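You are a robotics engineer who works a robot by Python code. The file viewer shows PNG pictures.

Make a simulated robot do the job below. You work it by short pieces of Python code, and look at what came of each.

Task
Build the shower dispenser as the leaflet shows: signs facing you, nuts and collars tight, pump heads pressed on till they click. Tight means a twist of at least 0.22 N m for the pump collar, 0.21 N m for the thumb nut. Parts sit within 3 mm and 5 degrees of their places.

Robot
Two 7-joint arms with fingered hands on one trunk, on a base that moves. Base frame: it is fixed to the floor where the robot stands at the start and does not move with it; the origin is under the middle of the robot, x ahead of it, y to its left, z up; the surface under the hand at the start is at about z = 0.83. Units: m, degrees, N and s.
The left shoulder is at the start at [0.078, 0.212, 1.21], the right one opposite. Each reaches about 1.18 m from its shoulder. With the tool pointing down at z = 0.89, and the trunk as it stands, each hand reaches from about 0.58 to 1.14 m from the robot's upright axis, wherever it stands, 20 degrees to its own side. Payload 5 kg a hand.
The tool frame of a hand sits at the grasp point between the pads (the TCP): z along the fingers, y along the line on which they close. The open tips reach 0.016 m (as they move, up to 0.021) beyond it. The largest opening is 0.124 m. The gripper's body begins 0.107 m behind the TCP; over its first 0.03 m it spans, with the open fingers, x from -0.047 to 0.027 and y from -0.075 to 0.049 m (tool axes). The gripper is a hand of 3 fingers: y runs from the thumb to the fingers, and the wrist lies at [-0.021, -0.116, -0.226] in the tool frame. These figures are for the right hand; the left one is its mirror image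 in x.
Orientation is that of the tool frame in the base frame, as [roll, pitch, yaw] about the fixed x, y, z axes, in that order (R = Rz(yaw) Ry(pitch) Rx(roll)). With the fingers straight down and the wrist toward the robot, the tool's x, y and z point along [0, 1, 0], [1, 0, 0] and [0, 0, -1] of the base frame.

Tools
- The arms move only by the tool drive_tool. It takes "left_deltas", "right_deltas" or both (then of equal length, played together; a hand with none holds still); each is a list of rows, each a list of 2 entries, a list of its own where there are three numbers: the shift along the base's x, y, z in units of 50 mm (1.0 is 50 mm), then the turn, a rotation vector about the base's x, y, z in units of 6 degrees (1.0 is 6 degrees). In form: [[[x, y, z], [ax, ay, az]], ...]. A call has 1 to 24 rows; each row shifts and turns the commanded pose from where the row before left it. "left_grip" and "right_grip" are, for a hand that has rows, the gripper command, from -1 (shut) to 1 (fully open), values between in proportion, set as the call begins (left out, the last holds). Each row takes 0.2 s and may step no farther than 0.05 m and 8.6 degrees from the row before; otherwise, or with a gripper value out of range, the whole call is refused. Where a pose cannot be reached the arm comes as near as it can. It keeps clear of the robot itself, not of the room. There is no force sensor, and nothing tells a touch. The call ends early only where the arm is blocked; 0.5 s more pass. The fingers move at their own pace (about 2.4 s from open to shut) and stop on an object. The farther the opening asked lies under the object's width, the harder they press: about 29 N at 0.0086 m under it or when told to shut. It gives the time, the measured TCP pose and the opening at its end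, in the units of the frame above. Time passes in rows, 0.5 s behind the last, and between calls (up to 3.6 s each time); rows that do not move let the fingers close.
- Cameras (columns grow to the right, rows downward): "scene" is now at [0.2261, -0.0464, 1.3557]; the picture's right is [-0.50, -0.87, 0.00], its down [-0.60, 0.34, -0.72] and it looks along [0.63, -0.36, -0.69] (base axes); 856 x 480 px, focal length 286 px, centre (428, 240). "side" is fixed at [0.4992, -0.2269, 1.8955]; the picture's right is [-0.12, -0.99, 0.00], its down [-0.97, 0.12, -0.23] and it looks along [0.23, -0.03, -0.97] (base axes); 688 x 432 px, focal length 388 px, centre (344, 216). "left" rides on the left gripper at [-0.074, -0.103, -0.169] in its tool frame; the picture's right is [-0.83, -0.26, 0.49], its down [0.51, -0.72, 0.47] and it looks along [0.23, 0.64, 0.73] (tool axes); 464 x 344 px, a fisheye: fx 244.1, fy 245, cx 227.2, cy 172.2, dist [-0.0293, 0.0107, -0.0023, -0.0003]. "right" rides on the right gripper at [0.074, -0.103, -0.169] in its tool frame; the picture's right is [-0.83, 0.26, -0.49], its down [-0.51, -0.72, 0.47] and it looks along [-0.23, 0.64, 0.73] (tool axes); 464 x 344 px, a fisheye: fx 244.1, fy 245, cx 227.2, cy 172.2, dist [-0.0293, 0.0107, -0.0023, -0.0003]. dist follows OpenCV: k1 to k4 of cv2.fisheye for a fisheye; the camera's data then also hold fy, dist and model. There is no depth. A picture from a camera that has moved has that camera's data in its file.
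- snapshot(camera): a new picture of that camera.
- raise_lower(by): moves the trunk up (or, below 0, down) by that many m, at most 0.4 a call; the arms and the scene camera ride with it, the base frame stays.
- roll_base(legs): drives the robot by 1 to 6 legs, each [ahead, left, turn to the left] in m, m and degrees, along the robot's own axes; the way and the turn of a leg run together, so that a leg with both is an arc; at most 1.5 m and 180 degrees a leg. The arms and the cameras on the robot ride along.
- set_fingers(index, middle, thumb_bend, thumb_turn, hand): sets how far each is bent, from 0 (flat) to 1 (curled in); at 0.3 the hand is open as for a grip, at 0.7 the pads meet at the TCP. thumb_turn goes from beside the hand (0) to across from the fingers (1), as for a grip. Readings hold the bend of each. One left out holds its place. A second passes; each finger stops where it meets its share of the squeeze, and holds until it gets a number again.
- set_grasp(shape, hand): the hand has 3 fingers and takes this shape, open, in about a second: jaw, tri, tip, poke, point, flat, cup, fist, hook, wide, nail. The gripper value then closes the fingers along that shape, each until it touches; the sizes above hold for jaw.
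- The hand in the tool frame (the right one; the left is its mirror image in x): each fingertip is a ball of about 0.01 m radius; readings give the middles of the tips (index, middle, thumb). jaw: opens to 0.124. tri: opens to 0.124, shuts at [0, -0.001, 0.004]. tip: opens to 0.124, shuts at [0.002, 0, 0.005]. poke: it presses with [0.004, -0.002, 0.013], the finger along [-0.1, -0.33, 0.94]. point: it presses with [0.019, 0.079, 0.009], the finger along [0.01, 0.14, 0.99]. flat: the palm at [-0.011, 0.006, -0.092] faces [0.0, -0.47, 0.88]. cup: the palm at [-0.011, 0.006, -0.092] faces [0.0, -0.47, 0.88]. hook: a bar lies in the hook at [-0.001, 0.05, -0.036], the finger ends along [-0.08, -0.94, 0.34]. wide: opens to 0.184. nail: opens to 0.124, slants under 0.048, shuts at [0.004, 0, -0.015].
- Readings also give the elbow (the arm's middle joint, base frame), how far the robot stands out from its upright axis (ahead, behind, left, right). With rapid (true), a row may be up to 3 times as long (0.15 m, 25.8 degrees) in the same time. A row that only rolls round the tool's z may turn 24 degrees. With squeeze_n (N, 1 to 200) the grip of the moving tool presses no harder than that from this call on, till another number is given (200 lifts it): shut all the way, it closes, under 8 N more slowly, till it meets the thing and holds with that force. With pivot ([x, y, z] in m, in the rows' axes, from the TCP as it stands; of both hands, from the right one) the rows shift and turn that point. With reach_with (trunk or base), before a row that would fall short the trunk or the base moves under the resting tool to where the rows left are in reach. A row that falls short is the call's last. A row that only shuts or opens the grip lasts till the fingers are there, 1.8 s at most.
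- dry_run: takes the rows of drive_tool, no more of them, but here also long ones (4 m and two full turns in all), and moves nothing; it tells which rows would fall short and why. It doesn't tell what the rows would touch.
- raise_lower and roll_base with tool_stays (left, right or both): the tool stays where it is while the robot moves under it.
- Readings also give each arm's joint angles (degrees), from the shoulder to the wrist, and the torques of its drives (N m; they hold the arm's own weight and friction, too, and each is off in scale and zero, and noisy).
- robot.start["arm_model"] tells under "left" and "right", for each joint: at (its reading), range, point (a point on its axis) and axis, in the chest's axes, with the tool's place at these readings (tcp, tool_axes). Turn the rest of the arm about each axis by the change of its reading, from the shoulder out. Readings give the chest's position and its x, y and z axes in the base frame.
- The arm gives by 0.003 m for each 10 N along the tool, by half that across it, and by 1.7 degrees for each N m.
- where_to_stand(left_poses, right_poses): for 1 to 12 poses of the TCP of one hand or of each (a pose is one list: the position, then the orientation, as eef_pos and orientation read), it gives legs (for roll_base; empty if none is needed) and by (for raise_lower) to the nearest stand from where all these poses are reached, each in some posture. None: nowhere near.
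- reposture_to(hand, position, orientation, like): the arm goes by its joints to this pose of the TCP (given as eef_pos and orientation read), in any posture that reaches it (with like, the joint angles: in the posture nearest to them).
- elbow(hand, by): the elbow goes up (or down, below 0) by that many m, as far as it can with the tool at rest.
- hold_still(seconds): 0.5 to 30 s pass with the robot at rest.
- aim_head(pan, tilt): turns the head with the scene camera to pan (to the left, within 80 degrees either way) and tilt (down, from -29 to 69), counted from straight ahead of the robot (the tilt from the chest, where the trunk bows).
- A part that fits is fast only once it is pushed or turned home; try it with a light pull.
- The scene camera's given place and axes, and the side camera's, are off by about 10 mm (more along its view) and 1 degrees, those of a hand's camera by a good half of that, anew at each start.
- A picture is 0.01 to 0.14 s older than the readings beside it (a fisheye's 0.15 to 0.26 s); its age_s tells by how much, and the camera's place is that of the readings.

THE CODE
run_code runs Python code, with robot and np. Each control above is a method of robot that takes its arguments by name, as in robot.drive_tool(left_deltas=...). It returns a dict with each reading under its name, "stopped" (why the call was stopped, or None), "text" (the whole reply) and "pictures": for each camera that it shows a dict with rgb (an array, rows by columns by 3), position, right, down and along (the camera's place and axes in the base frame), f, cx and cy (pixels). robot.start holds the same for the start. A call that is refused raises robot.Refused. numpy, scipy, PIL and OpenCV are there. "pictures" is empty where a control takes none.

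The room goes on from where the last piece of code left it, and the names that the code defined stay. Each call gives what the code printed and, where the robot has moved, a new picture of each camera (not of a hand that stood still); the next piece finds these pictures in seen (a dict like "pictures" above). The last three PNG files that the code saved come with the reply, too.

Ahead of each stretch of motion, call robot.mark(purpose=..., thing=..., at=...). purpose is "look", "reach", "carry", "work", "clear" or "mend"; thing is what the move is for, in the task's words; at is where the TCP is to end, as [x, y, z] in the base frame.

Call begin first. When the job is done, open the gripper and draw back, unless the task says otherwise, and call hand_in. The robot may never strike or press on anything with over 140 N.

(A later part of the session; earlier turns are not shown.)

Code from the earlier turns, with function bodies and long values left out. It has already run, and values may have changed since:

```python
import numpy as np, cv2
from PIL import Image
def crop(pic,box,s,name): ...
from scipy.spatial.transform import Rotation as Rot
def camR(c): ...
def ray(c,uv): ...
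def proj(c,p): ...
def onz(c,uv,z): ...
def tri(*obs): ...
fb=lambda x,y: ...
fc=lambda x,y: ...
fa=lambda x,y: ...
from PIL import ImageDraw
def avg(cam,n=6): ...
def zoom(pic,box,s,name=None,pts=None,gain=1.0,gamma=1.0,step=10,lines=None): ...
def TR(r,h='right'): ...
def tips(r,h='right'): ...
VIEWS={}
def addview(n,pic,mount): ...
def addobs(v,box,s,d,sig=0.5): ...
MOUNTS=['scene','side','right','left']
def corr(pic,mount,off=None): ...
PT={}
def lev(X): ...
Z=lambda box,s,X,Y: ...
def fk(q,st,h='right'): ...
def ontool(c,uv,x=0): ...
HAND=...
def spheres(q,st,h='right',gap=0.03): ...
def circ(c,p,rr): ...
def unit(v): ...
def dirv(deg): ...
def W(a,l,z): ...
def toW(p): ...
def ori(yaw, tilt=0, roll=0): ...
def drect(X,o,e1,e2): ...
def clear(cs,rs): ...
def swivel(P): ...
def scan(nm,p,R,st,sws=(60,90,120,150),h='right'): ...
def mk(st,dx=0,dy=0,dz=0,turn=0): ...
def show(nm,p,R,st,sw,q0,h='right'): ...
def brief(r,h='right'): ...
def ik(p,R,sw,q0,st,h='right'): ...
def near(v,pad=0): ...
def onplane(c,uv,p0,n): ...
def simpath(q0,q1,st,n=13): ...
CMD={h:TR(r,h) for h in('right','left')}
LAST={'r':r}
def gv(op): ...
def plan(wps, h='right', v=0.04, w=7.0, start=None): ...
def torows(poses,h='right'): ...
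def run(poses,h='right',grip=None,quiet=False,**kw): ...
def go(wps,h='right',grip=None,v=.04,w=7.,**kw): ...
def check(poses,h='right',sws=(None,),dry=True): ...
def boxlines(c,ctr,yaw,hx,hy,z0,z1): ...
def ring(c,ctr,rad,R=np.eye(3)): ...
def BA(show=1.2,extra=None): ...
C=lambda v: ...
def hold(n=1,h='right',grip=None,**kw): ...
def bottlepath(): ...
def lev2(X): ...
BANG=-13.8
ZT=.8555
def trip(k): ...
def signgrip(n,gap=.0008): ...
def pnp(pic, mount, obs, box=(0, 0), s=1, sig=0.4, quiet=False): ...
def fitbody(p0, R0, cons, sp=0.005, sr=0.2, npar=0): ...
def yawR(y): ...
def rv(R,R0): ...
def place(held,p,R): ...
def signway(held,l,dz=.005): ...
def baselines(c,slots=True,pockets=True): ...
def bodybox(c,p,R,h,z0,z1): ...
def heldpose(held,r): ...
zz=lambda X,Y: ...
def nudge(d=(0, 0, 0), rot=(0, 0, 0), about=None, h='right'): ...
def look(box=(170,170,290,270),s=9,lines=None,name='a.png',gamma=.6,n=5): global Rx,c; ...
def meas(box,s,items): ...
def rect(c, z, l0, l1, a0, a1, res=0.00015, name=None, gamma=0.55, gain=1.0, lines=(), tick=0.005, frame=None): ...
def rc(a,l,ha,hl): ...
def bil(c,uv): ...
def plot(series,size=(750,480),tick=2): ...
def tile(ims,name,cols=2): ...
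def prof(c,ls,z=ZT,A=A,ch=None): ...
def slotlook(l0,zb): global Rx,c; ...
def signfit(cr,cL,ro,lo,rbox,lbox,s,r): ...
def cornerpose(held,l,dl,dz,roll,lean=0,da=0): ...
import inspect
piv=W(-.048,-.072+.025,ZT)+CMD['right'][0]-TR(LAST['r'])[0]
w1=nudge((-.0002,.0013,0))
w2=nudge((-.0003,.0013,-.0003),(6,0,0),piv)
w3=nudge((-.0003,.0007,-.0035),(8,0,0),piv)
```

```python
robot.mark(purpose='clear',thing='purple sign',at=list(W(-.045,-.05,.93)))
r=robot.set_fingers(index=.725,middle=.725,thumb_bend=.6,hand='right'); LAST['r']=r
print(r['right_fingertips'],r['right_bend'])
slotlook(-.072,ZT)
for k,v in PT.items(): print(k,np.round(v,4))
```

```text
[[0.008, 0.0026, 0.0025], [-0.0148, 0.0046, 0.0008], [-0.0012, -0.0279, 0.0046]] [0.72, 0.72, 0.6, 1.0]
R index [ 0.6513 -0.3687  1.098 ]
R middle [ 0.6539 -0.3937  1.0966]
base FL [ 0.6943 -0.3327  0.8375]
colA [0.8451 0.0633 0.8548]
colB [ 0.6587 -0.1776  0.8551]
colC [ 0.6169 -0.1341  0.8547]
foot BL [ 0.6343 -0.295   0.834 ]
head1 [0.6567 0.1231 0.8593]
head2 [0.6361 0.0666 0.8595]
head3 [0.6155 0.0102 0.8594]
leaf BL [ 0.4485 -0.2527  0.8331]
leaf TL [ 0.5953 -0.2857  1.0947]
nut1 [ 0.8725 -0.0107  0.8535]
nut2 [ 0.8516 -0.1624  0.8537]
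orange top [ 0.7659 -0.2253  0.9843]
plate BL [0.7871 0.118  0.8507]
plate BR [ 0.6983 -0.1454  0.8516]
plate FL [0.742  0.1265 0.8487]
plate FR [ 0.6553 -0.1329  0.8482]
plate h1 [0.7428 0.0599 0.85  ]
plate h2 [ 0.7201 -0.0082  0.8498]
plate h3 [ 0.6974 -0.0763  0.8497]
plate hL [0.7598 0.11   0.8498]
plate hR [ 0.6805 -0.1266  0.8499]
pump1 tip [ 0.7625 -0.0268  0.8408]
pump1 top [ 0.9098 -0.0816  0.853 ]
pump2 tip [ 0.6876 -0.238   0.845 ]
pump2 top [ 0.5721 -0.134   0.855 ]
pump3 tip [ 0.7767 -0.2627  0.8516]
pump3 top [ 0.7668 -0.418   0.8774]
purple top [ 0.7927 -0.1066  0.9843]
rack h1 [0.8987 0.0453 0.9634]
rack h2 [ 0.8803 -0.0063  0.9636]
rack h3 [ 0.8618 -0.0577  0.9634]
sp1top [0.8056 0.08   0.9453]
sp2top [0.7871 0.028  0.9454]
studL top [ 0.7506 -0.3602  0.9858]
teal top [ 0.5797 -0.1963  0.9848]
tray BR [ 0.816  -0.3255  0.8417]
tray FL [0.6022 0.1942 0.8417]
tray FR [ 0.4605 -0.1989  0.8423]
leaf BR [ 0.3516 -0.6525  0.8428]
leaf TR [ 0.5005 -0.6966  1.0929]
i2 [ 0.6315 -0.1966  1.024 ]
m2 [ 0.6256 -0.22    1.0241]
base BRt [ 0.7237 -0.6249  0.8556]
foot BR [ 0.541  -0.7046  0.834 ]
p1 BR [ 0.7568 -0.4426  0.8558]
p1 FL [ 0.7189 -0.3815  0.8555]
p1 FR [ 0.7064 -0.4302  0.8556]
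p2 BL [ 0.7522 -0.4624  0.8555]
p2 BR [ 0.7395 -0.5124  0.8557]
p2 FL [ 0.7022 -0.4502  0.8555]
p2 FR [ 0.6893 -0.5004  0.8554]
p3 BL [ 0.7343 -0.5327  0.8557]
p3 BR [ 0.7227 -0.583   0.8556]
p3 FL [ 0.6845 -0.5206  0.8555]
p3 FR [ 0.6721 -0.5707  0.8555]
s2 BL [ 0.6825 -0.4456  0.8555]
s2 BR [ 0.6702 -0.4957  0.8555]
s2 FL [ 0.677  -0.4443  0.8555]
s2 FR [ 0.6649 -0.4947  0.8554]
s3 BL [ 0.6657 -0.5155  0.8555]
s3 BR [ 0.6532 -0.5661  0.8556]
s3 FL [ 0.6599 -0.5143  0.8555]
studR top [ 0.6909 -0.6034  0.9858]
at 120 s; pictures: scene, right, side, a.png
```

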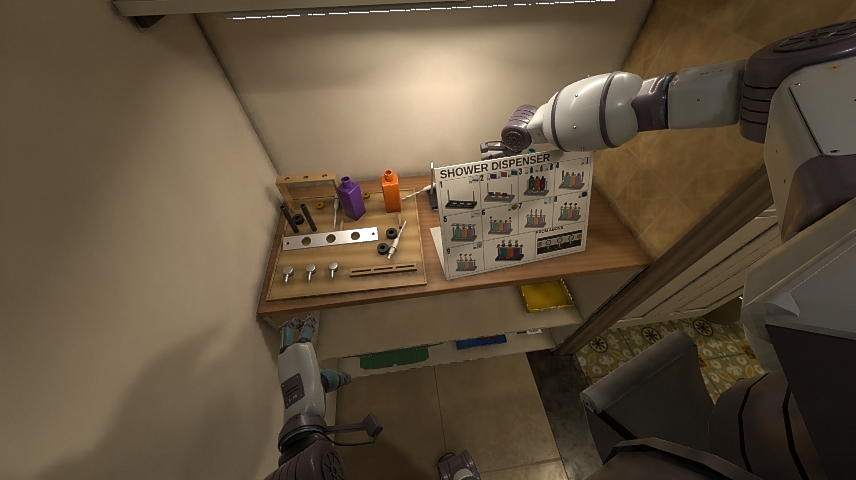

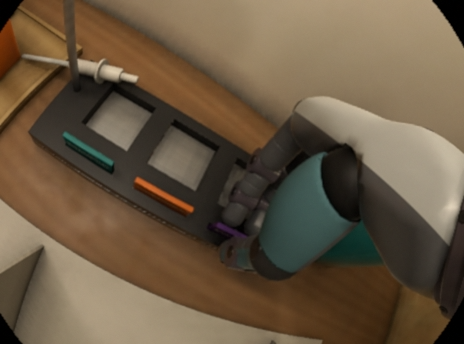

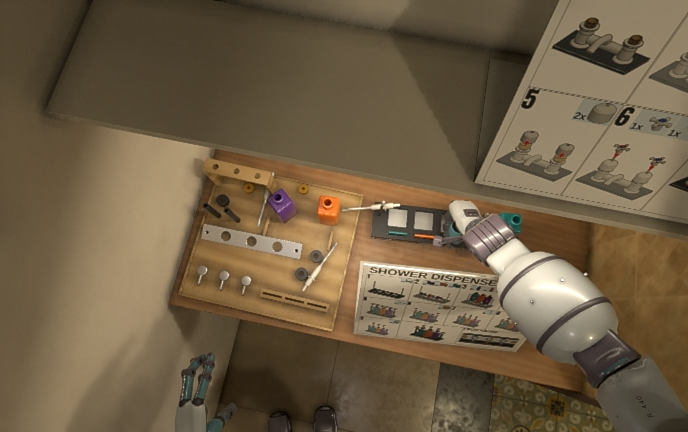

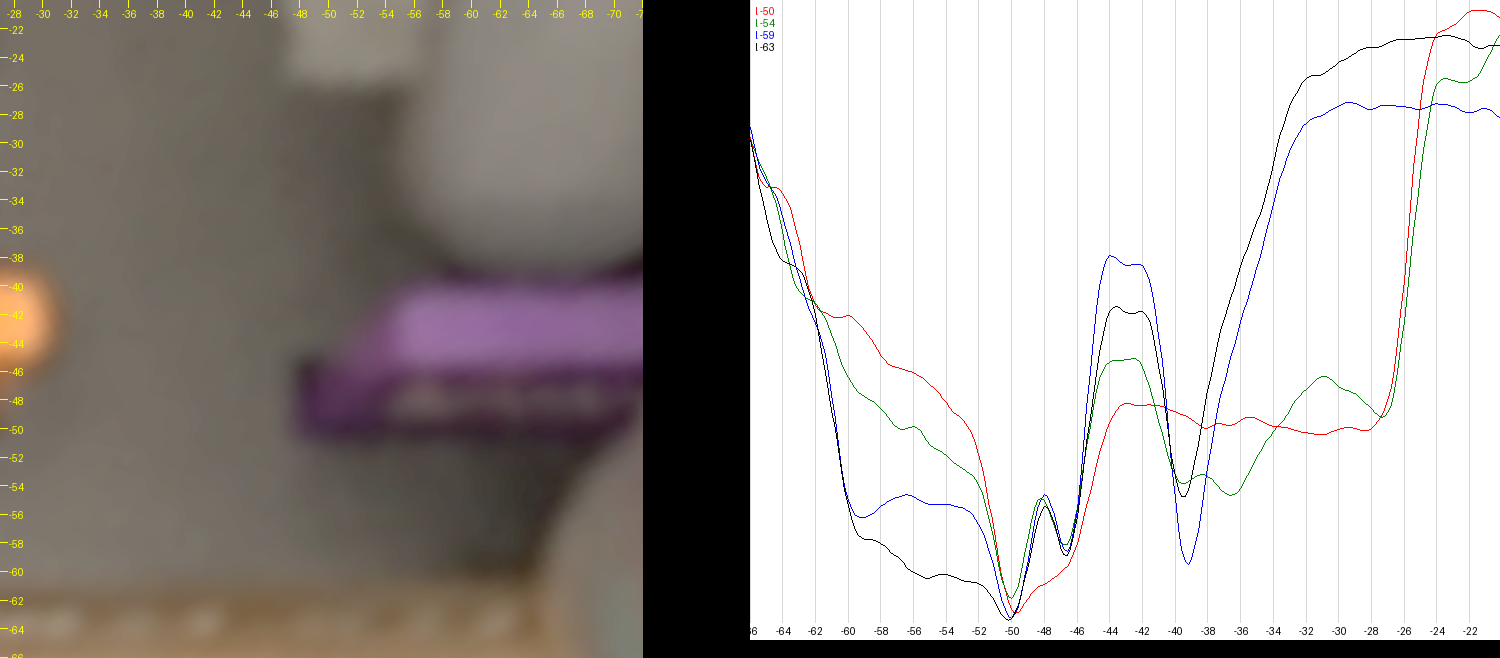

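```python
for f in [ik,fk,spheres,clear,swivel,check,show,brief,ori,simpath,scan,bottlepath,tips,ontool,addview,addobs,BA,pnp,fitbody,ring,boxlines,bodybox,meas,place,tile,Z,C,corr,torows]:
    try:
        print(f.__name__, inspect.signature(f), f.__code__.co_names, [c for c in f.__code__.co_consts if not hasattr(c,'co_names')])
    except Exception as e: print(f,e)
print(HAND)
print([ (j['range']) for j in robot.start['arm_model']['right']['joints']] if 'joints' in robot.start['arm_model']['right'] else robot.start['arm_model']['right'])
```

```text
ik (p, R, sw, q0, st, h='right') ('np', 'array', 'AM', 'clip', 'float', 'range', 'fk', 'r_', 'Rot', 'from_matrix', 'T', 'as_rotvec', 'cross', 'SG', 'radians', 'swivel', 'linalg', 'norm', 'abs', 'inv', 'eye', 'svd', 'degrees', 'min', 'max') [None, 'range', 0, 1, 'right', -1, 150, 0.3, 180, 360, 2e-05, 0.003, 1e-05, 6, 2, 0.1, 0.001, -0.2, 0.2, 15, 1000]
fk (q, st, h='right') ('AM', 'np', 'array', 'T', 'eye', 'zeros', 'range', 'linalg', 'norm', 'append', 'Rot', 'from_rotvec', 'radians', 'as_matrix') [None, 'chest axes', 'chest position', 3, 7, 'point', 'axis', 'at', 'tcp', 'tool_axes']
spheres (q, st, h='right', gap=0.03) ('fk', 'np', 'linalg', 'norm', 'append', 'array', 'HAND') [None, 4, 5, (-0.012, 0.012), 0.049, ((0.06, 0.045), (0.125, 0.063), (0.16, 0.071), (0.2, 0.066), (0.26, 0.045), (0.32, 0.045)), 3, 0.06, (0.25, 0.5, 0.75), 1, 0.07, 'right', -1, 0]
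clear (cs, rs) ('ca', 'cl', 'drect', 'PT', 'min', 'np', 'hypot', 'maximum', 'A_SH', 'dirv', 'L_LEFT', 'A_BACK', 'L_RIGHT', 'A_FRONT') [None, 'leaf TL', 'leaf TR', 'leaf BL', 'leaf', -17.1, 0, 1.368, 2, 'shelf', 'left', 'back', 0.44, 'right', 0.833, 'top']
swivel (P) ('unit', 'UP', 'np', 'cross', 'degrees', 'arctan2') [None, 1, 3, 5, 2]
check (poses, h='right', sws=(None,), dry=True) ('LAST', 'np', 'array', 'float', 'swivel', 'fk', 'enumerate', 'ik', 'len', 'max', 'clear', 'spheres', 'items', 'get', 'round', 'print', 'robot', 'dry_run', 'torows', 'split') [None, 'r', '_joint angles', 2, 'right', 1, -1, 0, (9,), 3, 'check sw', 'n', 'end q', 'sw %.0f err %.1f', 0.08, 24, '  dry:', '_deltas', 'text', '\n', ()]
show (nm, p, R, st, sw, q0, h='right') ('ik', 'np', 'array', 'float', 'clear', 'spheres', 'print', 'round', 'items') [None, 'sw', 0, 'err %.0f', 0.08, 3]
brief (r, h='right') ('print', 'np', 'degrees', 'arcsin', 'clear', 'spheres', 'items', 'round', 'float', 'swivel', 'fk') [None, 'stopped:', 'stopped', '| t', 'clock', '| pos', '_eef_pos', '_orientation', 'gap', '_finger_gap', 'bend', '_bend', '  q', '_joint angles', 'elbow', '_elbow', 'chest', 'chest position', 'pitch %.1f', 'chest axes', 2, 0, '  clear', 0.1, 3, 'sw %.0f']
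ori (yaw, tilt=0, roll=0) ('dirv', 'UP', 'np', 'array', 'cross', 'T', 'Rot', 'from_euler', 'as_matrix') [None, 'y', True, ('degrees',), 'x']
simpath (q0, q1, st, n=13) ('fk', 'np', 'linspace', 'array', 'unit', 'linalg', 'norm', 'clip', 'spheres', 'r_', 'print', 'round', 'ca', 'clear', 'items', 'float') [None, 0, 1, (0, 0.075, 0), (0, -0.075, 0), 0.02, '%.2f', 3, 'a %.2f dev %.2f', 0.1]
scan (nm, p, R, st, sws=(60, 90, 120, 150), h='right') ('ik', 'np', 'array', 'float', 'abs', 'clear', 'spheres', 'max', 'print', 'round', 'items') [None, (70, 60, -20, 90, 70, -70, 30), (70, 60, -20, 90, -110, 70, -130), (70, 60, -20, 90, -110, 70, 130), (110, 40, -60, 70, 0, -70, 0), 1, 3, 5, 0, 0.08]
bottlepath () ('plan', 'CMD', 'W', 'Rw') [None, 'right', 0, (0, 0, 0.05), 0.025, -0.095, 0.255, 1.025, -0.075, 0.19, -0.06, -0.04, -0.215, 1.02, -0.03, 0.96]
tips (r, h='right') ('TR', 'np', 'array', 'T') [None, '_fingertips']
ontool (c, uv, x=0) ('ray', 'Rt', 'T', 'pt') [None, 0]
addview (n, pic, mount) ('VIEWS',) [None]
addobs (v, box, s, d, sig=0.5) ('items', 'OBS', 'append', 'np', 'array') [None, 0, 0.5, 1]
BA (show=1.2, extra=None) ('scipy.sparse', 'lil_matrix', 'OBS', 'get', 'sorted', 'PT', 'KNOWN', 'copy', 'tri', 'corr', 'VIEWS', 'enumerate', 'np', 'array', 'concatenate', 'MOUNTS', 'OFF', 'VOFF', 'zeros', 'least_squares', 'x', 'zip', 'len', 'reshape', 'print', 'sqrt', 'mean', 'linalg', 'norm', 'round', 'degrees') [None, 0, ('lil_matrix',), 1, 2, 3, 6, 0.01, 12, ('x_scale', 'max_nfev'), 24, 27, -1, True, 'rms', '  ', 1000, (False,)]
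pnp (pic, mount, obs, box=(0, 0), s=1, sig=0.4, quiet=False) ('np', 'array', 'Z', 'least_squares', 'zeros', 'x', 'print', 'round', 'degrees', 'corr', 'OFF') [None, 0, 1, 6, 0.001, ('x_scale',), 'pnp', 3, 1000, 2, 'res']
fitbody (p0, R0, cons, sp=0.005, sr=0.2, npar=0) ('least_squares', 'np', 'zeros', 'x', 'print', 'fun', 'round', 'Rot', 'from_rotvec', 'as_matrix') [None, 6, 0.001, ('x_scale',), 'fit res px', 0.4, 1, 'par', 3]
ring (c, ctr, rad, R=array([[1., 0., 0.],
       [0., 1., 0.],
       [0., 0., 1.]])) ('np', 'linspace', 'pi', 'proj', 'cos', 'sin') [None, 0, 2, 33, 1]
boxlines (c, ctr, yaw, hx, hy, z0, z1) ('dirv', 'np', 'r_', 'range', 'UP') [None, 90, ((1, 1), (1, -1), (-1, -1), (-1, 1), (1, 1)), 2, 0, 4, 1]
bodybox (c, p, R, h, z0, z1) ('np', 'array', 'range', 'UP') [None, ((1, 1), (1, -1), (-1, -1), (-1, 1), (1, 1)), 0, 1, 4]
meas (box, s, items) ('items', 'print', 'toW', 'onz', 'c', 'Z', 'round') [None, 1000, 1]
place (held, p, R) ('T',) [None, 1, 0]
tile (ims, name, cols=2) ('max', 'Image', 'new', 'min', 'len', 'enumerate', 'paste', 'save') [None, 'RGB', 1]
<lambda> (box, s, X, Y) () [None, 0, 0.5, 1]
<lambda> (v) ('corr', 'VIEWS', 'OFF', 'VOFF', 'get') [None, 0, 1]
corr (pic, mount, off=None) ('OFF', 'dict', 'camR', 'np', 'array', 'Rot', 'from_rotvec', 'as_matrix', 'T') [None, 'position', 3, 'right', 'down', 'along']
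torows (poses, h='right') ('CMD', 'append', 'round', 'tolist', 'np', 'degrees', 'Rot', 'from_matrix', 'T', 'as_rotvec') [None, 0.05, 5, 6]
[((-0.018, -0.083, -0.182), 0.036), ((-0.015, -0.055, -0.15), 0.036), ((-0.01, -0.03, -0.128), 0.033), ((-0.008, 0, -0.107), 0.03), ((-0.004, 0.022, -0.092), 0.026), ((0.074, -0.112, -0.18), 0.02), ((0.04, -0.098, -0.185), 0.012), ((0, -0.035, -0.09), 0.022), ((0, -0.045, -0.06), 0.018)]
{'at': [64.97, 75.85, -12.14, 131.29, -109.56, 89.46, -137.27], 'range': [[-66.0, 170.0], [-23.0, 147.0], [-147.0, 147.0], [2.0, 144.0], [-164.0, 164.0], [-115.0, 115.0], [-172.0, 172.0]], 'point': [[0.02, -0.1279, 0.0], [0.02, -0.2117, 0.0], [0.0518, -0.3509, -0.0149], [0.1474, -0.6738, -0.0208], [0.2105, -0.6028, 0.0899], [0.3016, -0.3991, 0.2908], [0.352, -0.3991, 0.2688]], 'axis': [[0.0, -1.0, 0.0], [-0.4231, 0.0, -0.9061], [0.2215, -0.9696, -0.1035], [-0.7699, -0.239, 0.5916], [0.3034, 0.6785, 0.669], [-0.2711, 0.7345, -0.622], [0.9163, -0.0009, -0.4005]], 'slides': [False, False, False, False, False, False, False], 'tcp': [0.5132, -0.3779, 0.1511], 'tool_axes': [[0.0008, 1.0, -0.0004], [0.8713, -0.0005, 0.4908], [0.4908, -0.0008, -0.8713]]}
at 120 s; pictures: none, as the robot has not moved
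```

```python
st=LAST['r']; qc=np.array(st['right_joint angles'],float)
def lean(yaw,lam,tilt=0):
    # tool y heading yaw; lam>0: hand leans toward tool +x side (index side down)
    R=ori(yaw)
    return R@Rot.from_euler('y',-lam,degrees=True).as_matrix()@Rot.from_euler('x',0,degrees=True).as_matrix() if tilt==0 else ori(yaw,tilt)@Rot.from_euler('y',-lam,degrees=True).as_matrix()
print(np.round(lean(0,45),2)); print(np.round(ori(0,0,45),2)); print(np.round(ori(0,20,0),2))
def tryp(nm,p,R,sws=(70,90,110,130),q0=None,h='right'):
    out=[]
    for sw in sws:
        res=ik(p,R,sw,qc if q0 is None else q0,st,h)
        q=res[0]; e=res[1]
        cl_=clear(*spheres(q,st,h))
        m=min(cl_.items(),key=lambda kv:kv[1])
        out.append('%d:%s e%.0f %s%.3f'%(sw,np.round(q[3:]).astype(int).tolist(),e,m[0][:2],m[1]))
    print(nm,' | '.join(out))
print(ik(W(0,0,1.0),ori(BANG),110,qc,st))
for psi in [60,40,20,0,-20,-45,-70,-90]:
    tryp('pick psi %d'%psi,np.array([0.60,-0.12,0.85]),lean(psi,40))
for psi in [30,10,-10,-30,-60,-90]:
    for z in (1.135,1.003):
        tryp('ins psi %d z%.2f'%(psi,z),W(0,0,z),lean(psi,-50))
```

```text
[[ 0.    1.    0.  ]
 [ 0.71  0.   -0.71]
 [-0.71  0.   -0.71]]
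[[ 0.    1.    0.  ]
 [ 0.71  0.    0.71]
 [ 0.71  0.   -0.71]]
[[ 0.    0.94  0.34]
 [ 1.    0.    0.  ]
 [ 0.    0.34 -0.94]]
(array([ 111.5609,   66.3408, -124.7229,   97.0967, -123.7605,   43.5218, -115.8309]), np.float64(0.004412354799637699), np.float64(0.03458452021453695))
pick psi 60 70:[118, -164, 54, -172] e84 to0.033 | 90:[119, -164, 54, -152] e102 to0.028 | 110:[119, -164, 55, -130] e125 to0.027 | 130:[120, -164, 57, -109] e144 to0.028
pick psi 40 70:[118, -164, 75, -152] e128 to0.027 | 90:[117, -164, 75, -134] e98 to0.028 | 110:[117, -164, 73, -116] e69 to0.033 | 130:[116, -164, 71, -98] e43 to0.038
pick psi 20 70:[113, -164, 94, -136] e110 to0.029 | 90:[112, -164, 91, -120] e44 to0.036 | 110:[112, -161, 87, -104] e0 to0.045 | 130:[112, -152, 80, -88] e0 to0.045
pick psi 0 70:[105, -164, 108, -122] e65 to0.035 | 90:[105, -160, 104, -108] e0 to0.045 | 110:[105, -146, 96, -93] e0 to0.045 | 130:[105, -134, 86, -81] e0 to0.045
pick psi -20 70:[96, -164, 115, -110] e26 to0.039 | 90:[96, -147, 112, -95] e0 to0.045 | 110:[96, -130, 102, -83] e0 to0.045 | 130:[96, -117, 90, -75] e0 to0.045
pick psi -45 70:[84, -150, 115, -91] e85 to0.031 | 90:[84, -130, 115, -80] e24 to0.039 | 110:[84, -113, 107, -72] e0 to0.045 | 130:[84, -98, 94, -68] e0 to0.045
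pick psi -70 70:[72, -132, 115, -71] e111 to0.027 | 90:[72, -113, 115, -64] e42 to0.035 | 110:[72, -97, 110, -61] e0 to0.045 | 130:[72, -81, 98, -61] e0 to0.045
pick psi -90 70:[64, -117, 115, -55] e113 to0.028 | 90:[64, -100, 115, -51] e45 to0.035 | 110:[64, -85, 111, -51] e0 to0.045 | 130:[64, -69, 101, -54] e0 to0.045
ins psi 30 z1.14 70:[48, -54, 89, -172] e165 ba-0.005 | 90:[47, -37, 84, -172] e197 ba-0.007 | 110:[46, -19, 81, -172] e235 ba-0.012 | 130:[44, -3, 80, -172] e270 ba-0.016
ins psi 30 z1.00 70:[33, -57, 89, -172] e236 ba-0.012 | 90:[31, -39, 86, -172] e258 ba-0.015 | 110:[29, -20, 84, -172] e286 ba-0.018 | 130:[26, -1, 85, -172] e313 ba-0.022
ins psi 10 z1.14 70:[70, -59, 67, -172] e64 ba0.028 | 90:[70, -39, 58, -172] e111 ba0.023 | 110:[69, -17, 54, -172] e175 ba0.017 | 130:[68, -6, 53, -172] e209 sh0.008
ins psi 10 z1.00 70:[62, -60, 65, -172] e121 le-0.019 | 90:[61, -40, 58, -172] e163 le0.003 | 110:[60, -18, 54, -172] e221 ba0.013 | 130:[59, -11, 53, -172] e240 ba0.011
ins psi -10 z1.14 70:[87, -75, 48, -159] e0 sh0.042 | 90:[87, -54, 36, -168] e0 sh0.042 | 110:[86, -23, 28, -172] e87 sh0.028 | 130:[86, -10, 27, -172] e138 sh0.024
ins psi -10 z1.00 70:[80, -73, 44, -171] e0 le-0.005 | 90:[80, -51, 32, -172] e46 le0.008 | 110:[79, -18, 26, -172] e160 le0.017 | 130:[79, -14, 26, -172] e175 le0.017
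ins psi -30 z1.14 70:[100, -107, 41, -120] e0 sh0.053 | 90:[100, -101, 25, -113] e0 sh0.053 | 110:[104, -99, 9, -103] e207 sh-0.036 | 130:[104, -99, 9, -103] e207 sh-0.036
ins psi -30 z1.00 70:[94, -109, 32, -128] e0 le-0.012 | 90:[94, -105, 18, -118] e0 le-0.010 | 110:[94, -133, 3, -77] e0 le-0.017 | 130:[94, -164, 2, -26] e88 le-0.020
ins psi -60 z1.14 70:[113, -153, 58, -66] e0 sh0.061 | 90:[113, -154, 50, -47] e0 sh0.061 | 110:[117, -160, 43, -22] e217 sh-0.029 | 130:[117, -160, 43, -22] e217 sh-0.029
ins psi -60 z1.00 70:[107, -164, 49, -63] e3 le-0.024 | 90:[107, -164, 45, -40] e27 le-0.026 | 110:[107, -164, 43, -17] e61 le-0.027 | 130:[108, -164, 40, 7] e153 sh0.070
ins psi -90 z1.14 70:[115, -164, 91, -39] e30 sh0.051 | 90:[115, -159, 87, -22] e0 sh0.048 | 110:[115, -151, 79, -6] e0 sh0.048 | 130:[119, -145, 69, 11] e227 sh-0.001
ins psi -90 z1.00 70:[110, -164, 84, -33] e96 le-0.025 | 90:[109, -164, 82, -17] e42 le-0.027 | 110:[109, -163, 78, 0] e0 le-0.024 | 130:[109, -155, 71, 18] e95 le0.028
at 120 s; pictures: none, as the robot has not moved
```

```python
print(list(VIEWS.keys()), MOUNTS)
pr=avg('right',6); pl=avg('left',6); ps_=avg('side',6); pc=avg('scene',6)
cR=corr(pr,'right'); cL=corr(pl,'left'); cS=corr(ps_,'side'); cC=corr(pc,'scene')
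t,b=PT['pump3 top'],PT['pump3 tip']; u=(b-t)/np.linalg.norm(b-t); print(np.linalg.norm(b-t),u)
def marks(c): return [proj(c,t+u*s) for s in (0,.01,.02,.03,.04,.05,.06,.07,.08,.12,.157)]
print(np.round(marks(cR),1)); print(np.round(marks(cL),1))
i1=zoom(pr,(15,40,150,100),10,'a.png',pts=marks(cR),gamma=.9)
m=np.array(marks(cL)); x0,y0=m.min(0)-15; x1,y1=m.max(0)+15
i2=zoom(pl,(int(x0),int(y0),int(x1),int(y1)),12,'b.png',pts=marks(cL),gamma=.9)
Image.fromarray(pl['rgb'].astype(np.uint8)).resize((928,688)).save('c.png')
```

```text
['S0', 'S1', 'D0', 'R0', 'S2', 'S3', 'R1', 'L1', 'R2', 'L2', 'D1', 'R3', 'R4', 'R5'] ['scene', 'side', 'right', 'left']
0.15771672526424552 [ 0.0627  0.9846 -0.1632]
[[138.   79. ]
 [128.4  76.5]
 [119.   74.2]
 [110.   72. ]
 [101.2  69.9]
 [ 92.8  68. ]
 [ 84.6  66.2]
 [ 76.8  64.5]
 [ 69.3  63. ]
 [ 42.4  57.9]
 [ 21.6  54.6]]
[[418.7  95.7]
 [416.1  96.7]
 [413.4  97.7]
 [410.7  98.7]
 [408.   99.8]
 [405.2 100.9]
 [402.4 102. ]
 [399.5 103.1]
 [396.6 104.2]
 [384.7 108.8]
 [373.1 113.3]]
at 120 s; pictures: a.png, b.png, c.png
```

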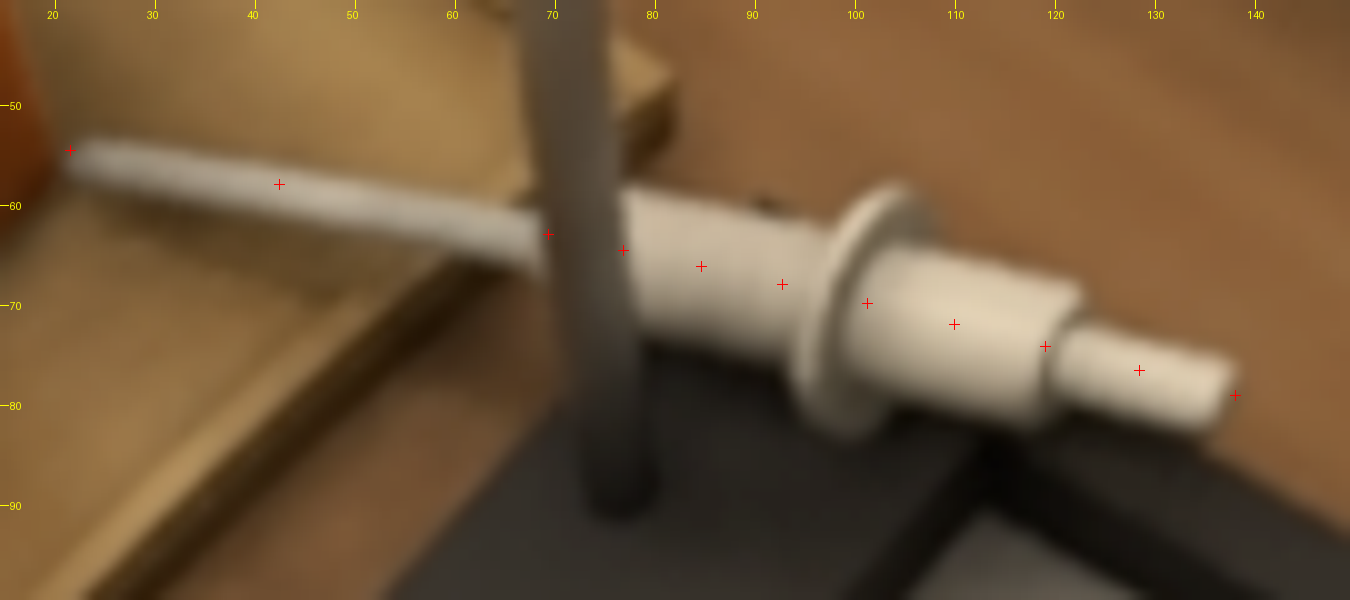

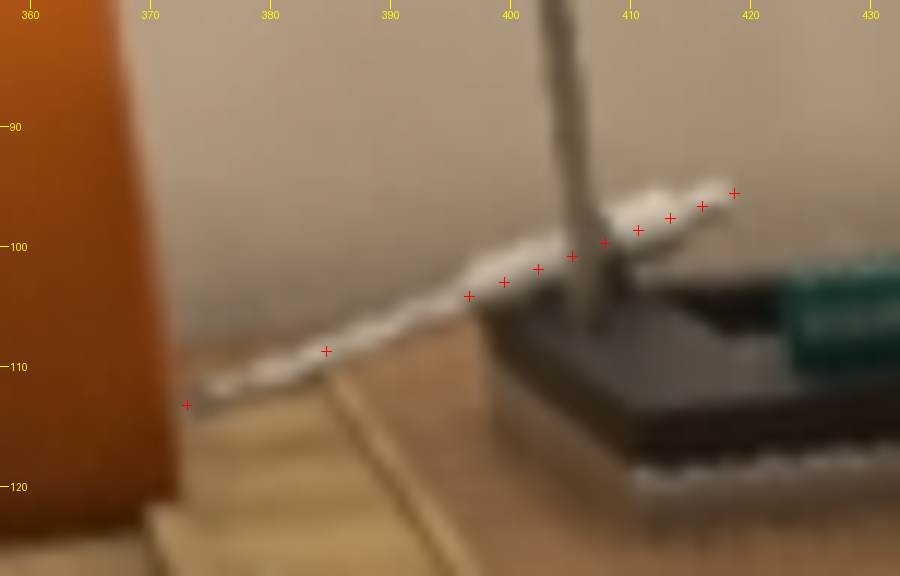

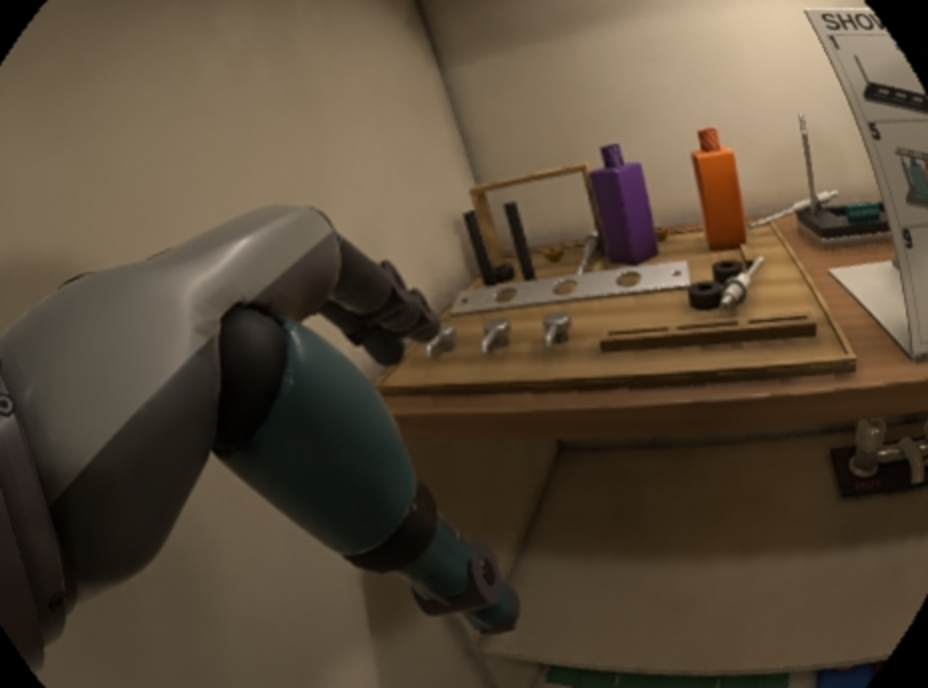

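```python
def topview(pic,c,z,x0,x1,y0,y1,res=.0005,name='a.png',gamma=.8,pts=(),segs=()):
    xs=np.arange(x1,x0,-res); ys=np.arange(y1,y0,-res)
    X,Y=np.meshgrid(xs,ys,indexing='ij')
    P=np.stack([X,Y,np.full_like(X,z)],-1).reshape(-1,3)
    # coarse grid projection then interpolate
    gx=np.linspace(x1,x0,41); gy=np.linspace(y1,y0,41)
    G=np.array([[proj(c,np.array([a,b,z])) for b in gy] for a in gx])
    from scipy.interpolate import RectBivariateSpline as RB
    mu=RB(-gx,-gy,G[...,0])(-xs,-ys).astype(np.float32); mv=RB(-gx,-gy,G[...,1])(-xs,-ys).astype(np.float32)
    img=cv2.remap(np.asarray(pic['rgb'],np.float32),mu,mv,cv2.INTER_CUBIC)
    img=(np.clip(img/255,0,1)**gamma*255).astype(np.uint8)
    im=Image.fromarray(img); d=ImageDraw.Draw(im)
    stp=.05 if (x1-x0)>.2 else .01
    for x in np.arange(np.ceil(x0/stp)*stp,x1,stp):
        v=(x1-x)/res; d.line([(0,v),(12,v)],fill='yellow'); d.text((14,v-5),'%.2f'%x,fill='yellow')
    for y in np.arange(np.ceil(y0/stp)*stp,y1,stp):
        u_=(y1-y)/res; d.line([(u_,0),(u_,12)],fill='yellow'); d.text((u_-10,14),'%.2f'%y,fill='yellow')
    for p in pts:
        u_,v=(y1-p[1])/res,(x1-p[0])/res; d.line([(u_-5,v),(u_+5,v)],fill='red'); d.line([(u_,v-5),(u_,v+5)],fill='red')
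    for p,q in segs:
        d.line([((y1-p[1])/res,(x1-p[0])/res),((y1-q[1])/res,(x1-q[0])/res)],fill='cyan')
    if name: im.save(name)
    return im
topview(ps_,cS,.85,.42,.97,-.45,.22,.0006,'a.png')
topview(pc,cC,.85,.42,.97,-.45,.22,.0006,'b.png')
```

```text
at 120 s; pictures: a.png, b.png
```

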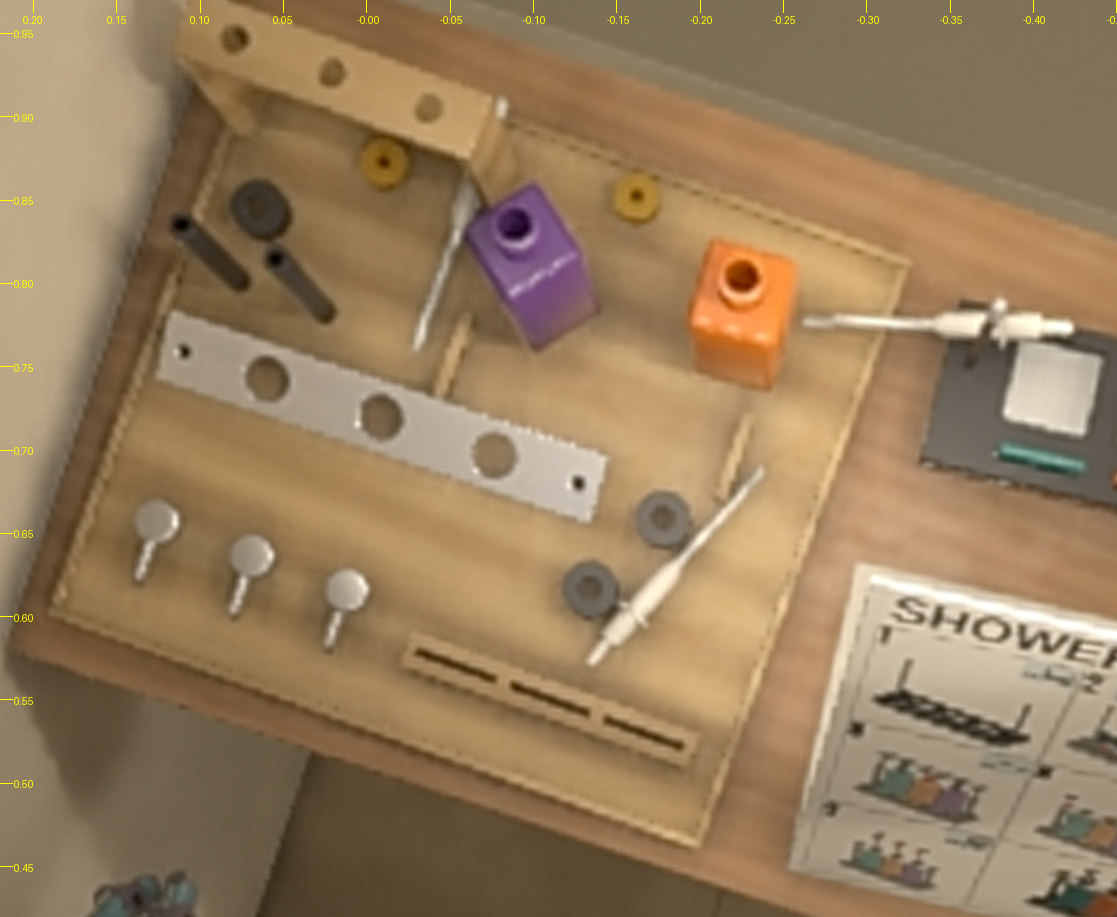

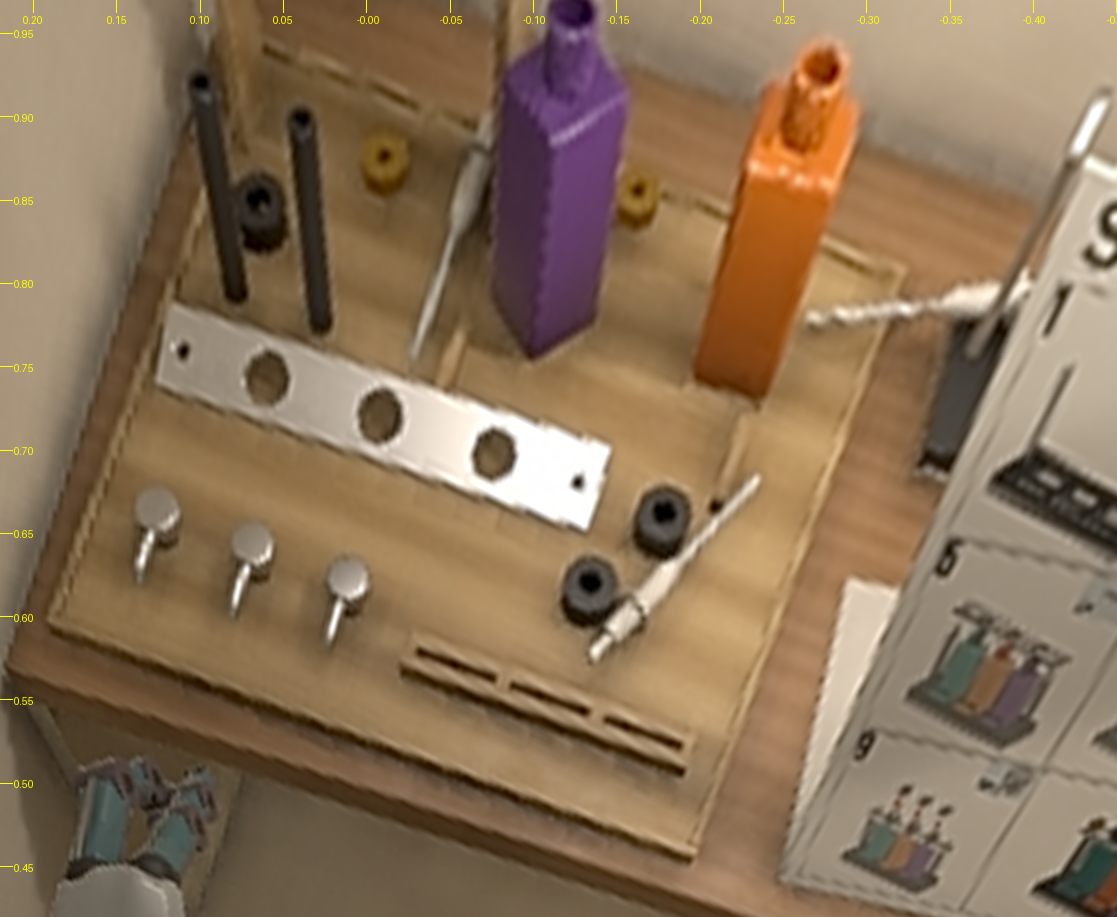

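```python
p0,R0=CMD['right']
ps1=plan([(p0+[0,0,.035],R0,.02)])
pb=PT['purple top']
Rp=ori(-59)
wps=[(W(-.04,-.03,1.0),ori(BANG,8),.045),(W(-.05,.08,1.03),ori(BANG-5,5),.045),(W(-.05,.25,1.03),ori(BANG-25),.045),(np.array([pb[0],pb[1],1.025]),Rp,.04)]
ps2=plan(wps,start=ps1[-1])
check(ps1+ps2)
print(len(ps1),len(ps2))
```

```text
check sw None n 18 end q [  99.   23. -105.   83. -120.   94.  -59.] sw 102 err 0.0 {'leaf': (0.024, 0), 'shelf': (0.046, 17), 'back': (0.073, 2), 'right': (0.065, 6)}
  dry: every row is in reach
3 15
at 120 s; pictures: scene, side
```

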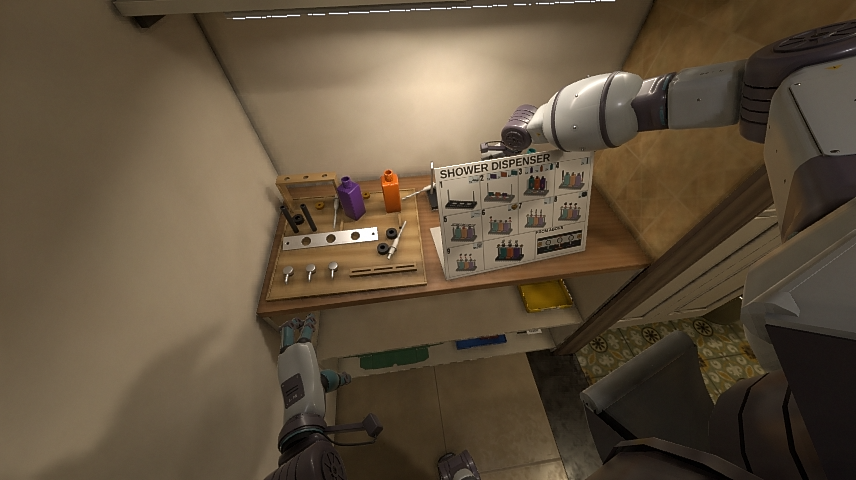

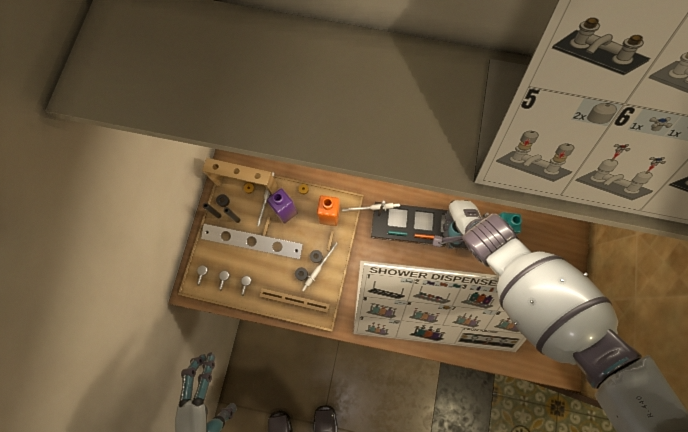

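```python
run(ps1,quiet=True)
robot.mark(purpose='reach',thing='purple bottle',at=[pb[0],pb[1],.942])
run(ps2,grip=gv(.08),squeeze_n=15)
pr=avg('right',5); cR=corr(pr,'right')
L_=boxlines(cR,pb,31,.0238,.0238,.839,.957)+[ring(cR,pb,.012)]
zoom(pr,(100,100,360,344),4,'a.png',lines=L_,gamma=.7)
ps_=avg('side',4); zoom(ps_,(360,190,540,260),7,'b.png',gamma=.7)
```

```text
stopped: None | t 124.5 | pos [0.7911, -0.1053, 1.0253] [-179.6, 0.4, 30.8] gap 0.0791 bend [0.44, 0.44, 0.45, 1.0]
  q [98.8, 22.9, -104.8, 82.3, -119.6, 94.3, -58.8] elbow [0.4639, -0.3658, 1.3655] chest [-0.0085, -0.0004, 1.3756] pitch 8.7
  clear {'shelf': 0.045, 'left': 0.097} sw 102
  off cmd mm [-1.6  1.3  0.3] deg [ 0.14  0.55 -0.2 ]
at 124 s; pictures: scene, right, side, a.png, b.png
```

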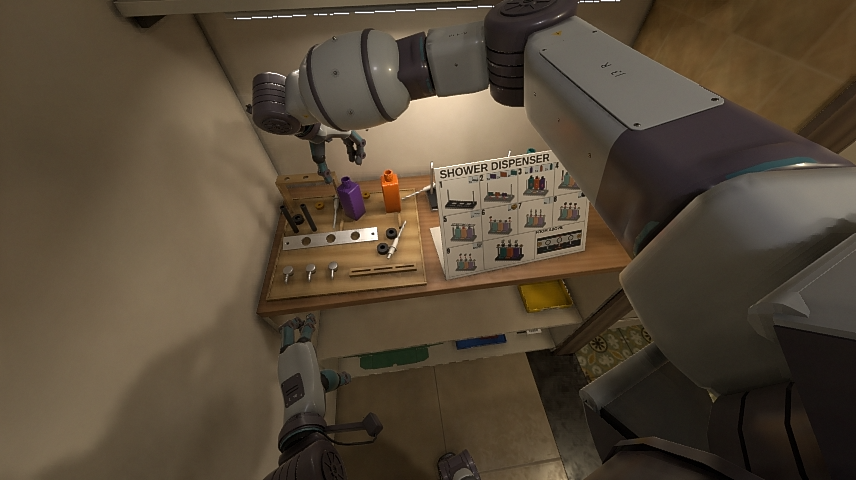

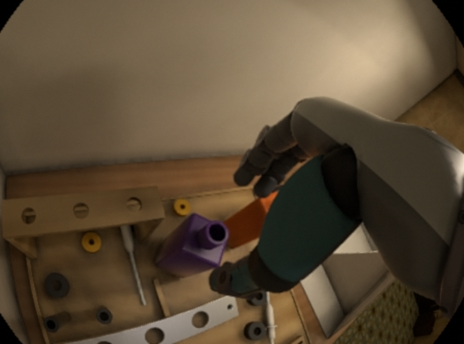

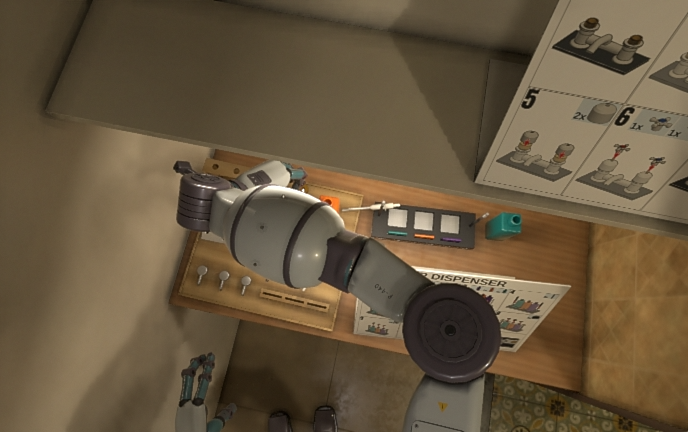

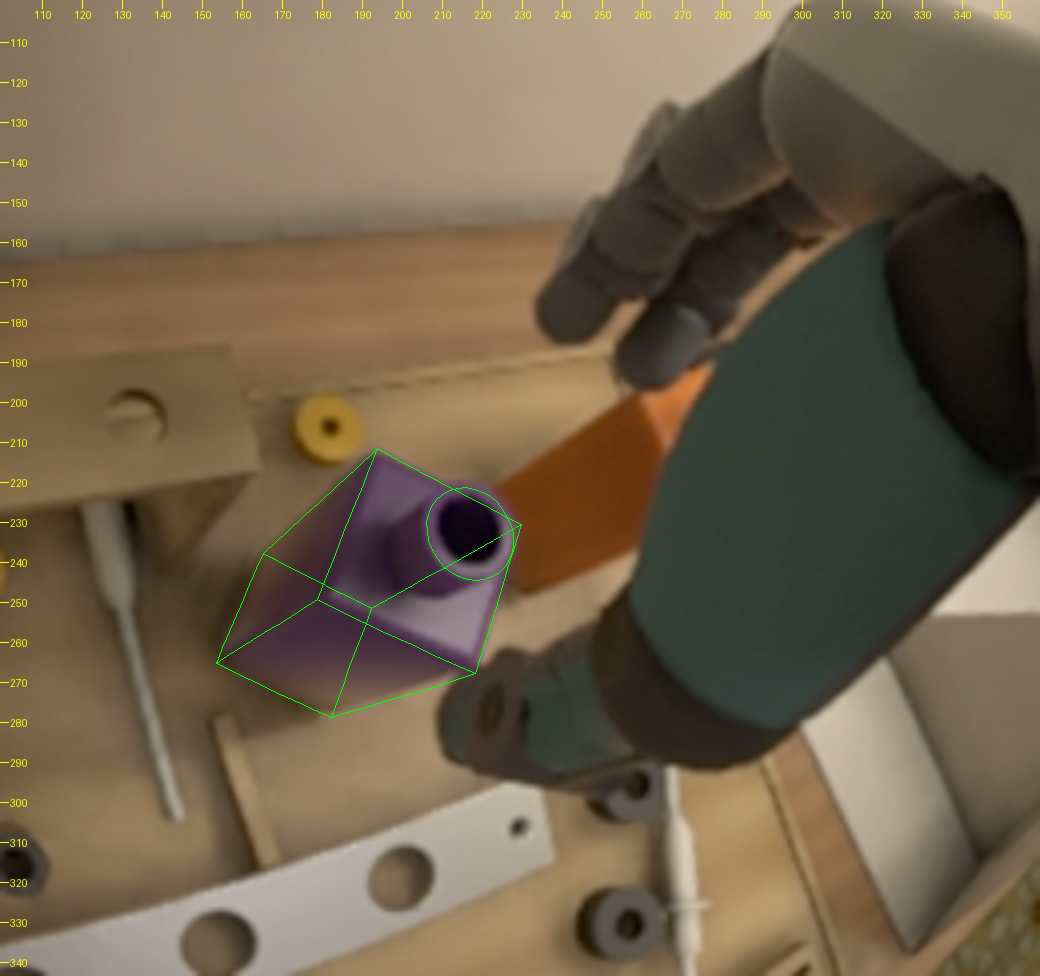

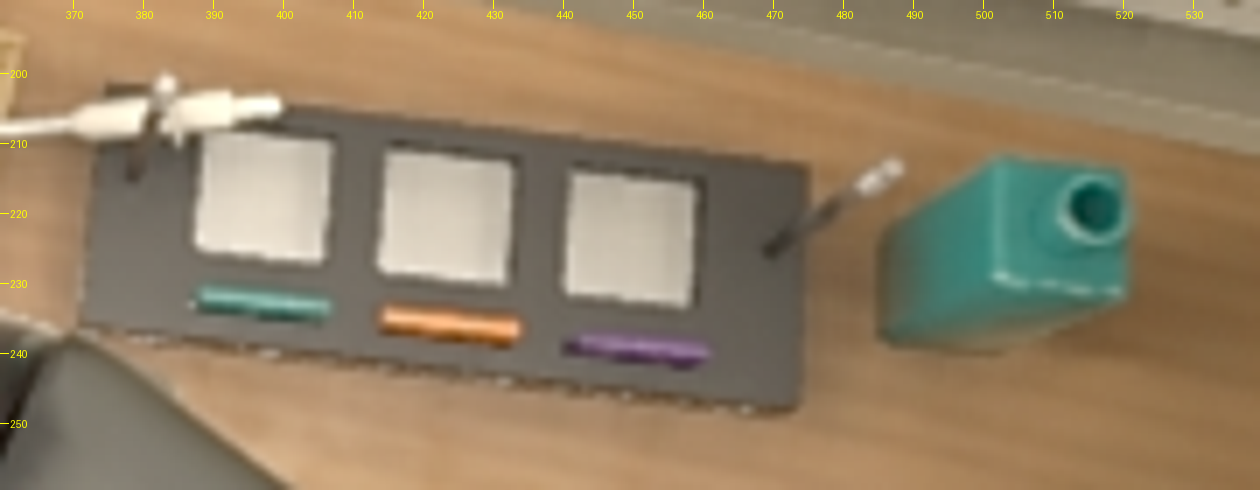

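```python
print('rack corner',onz(cR,(164,217),.9635),onz(cR,(157,186),.9635),(onz(cR,(164,217),.9635)-pb)@Rp)
addview('R6',pr,'right')
OFFC=np.array([.0013,-.0013,-.0004])
g=np.array([pb[0],pb[1],.942])+.0025*Rp[:,0]+OFFC
go([(g,Rp,.03)],quiet=True)
hold(1,grip=-1,squeeze_n=15)
pr=avg('right',5); cR=corr(pr,'right')
L_=boxlines(cR,pb,31,.0238,.0238,.839,.957)+[ring(cR,pb,.012)]
zoom(pr,(130,130,310,300),6,'a.png',lines=L_,gamma=.6)
print(LAST['r']['right_fingertips'])
```

```text
rack corner [ 0.8362 -0.078   0.9635] [ 0.8684 -0.0908  0.9635] [ 0.0519 -0.0021  0.0208]
stopped: None | t 127.9 | pos [0.7969, -0.1053, 0.9414] [-179.7, 0.3, 30.9] gap 0.0452 bend [0.57, 0.57, 0.55, 1.0]
  q [93.3, 20.9, -107.2, 77.7, -123.1, 89.2, -57.2] elbow [0.4648, -0.3474, 1.3188] chest [-0.0088, 0.0005, 1.3745] pitch 8.8
  clear {'shelf': 0.099, 'left': 0.096} sw 102
  off cmd mm [ 0.7  1.3 -0.2] deg [ 0.1   0.41 -0.1 ]
[[0.0071, 0.0305, 0.0048], [-0.0166, 0.0318, 0.0047], [-0.0002, -0.0354, 0.0027]]
at 128 s; pictures: scene, right, side, a.png
```

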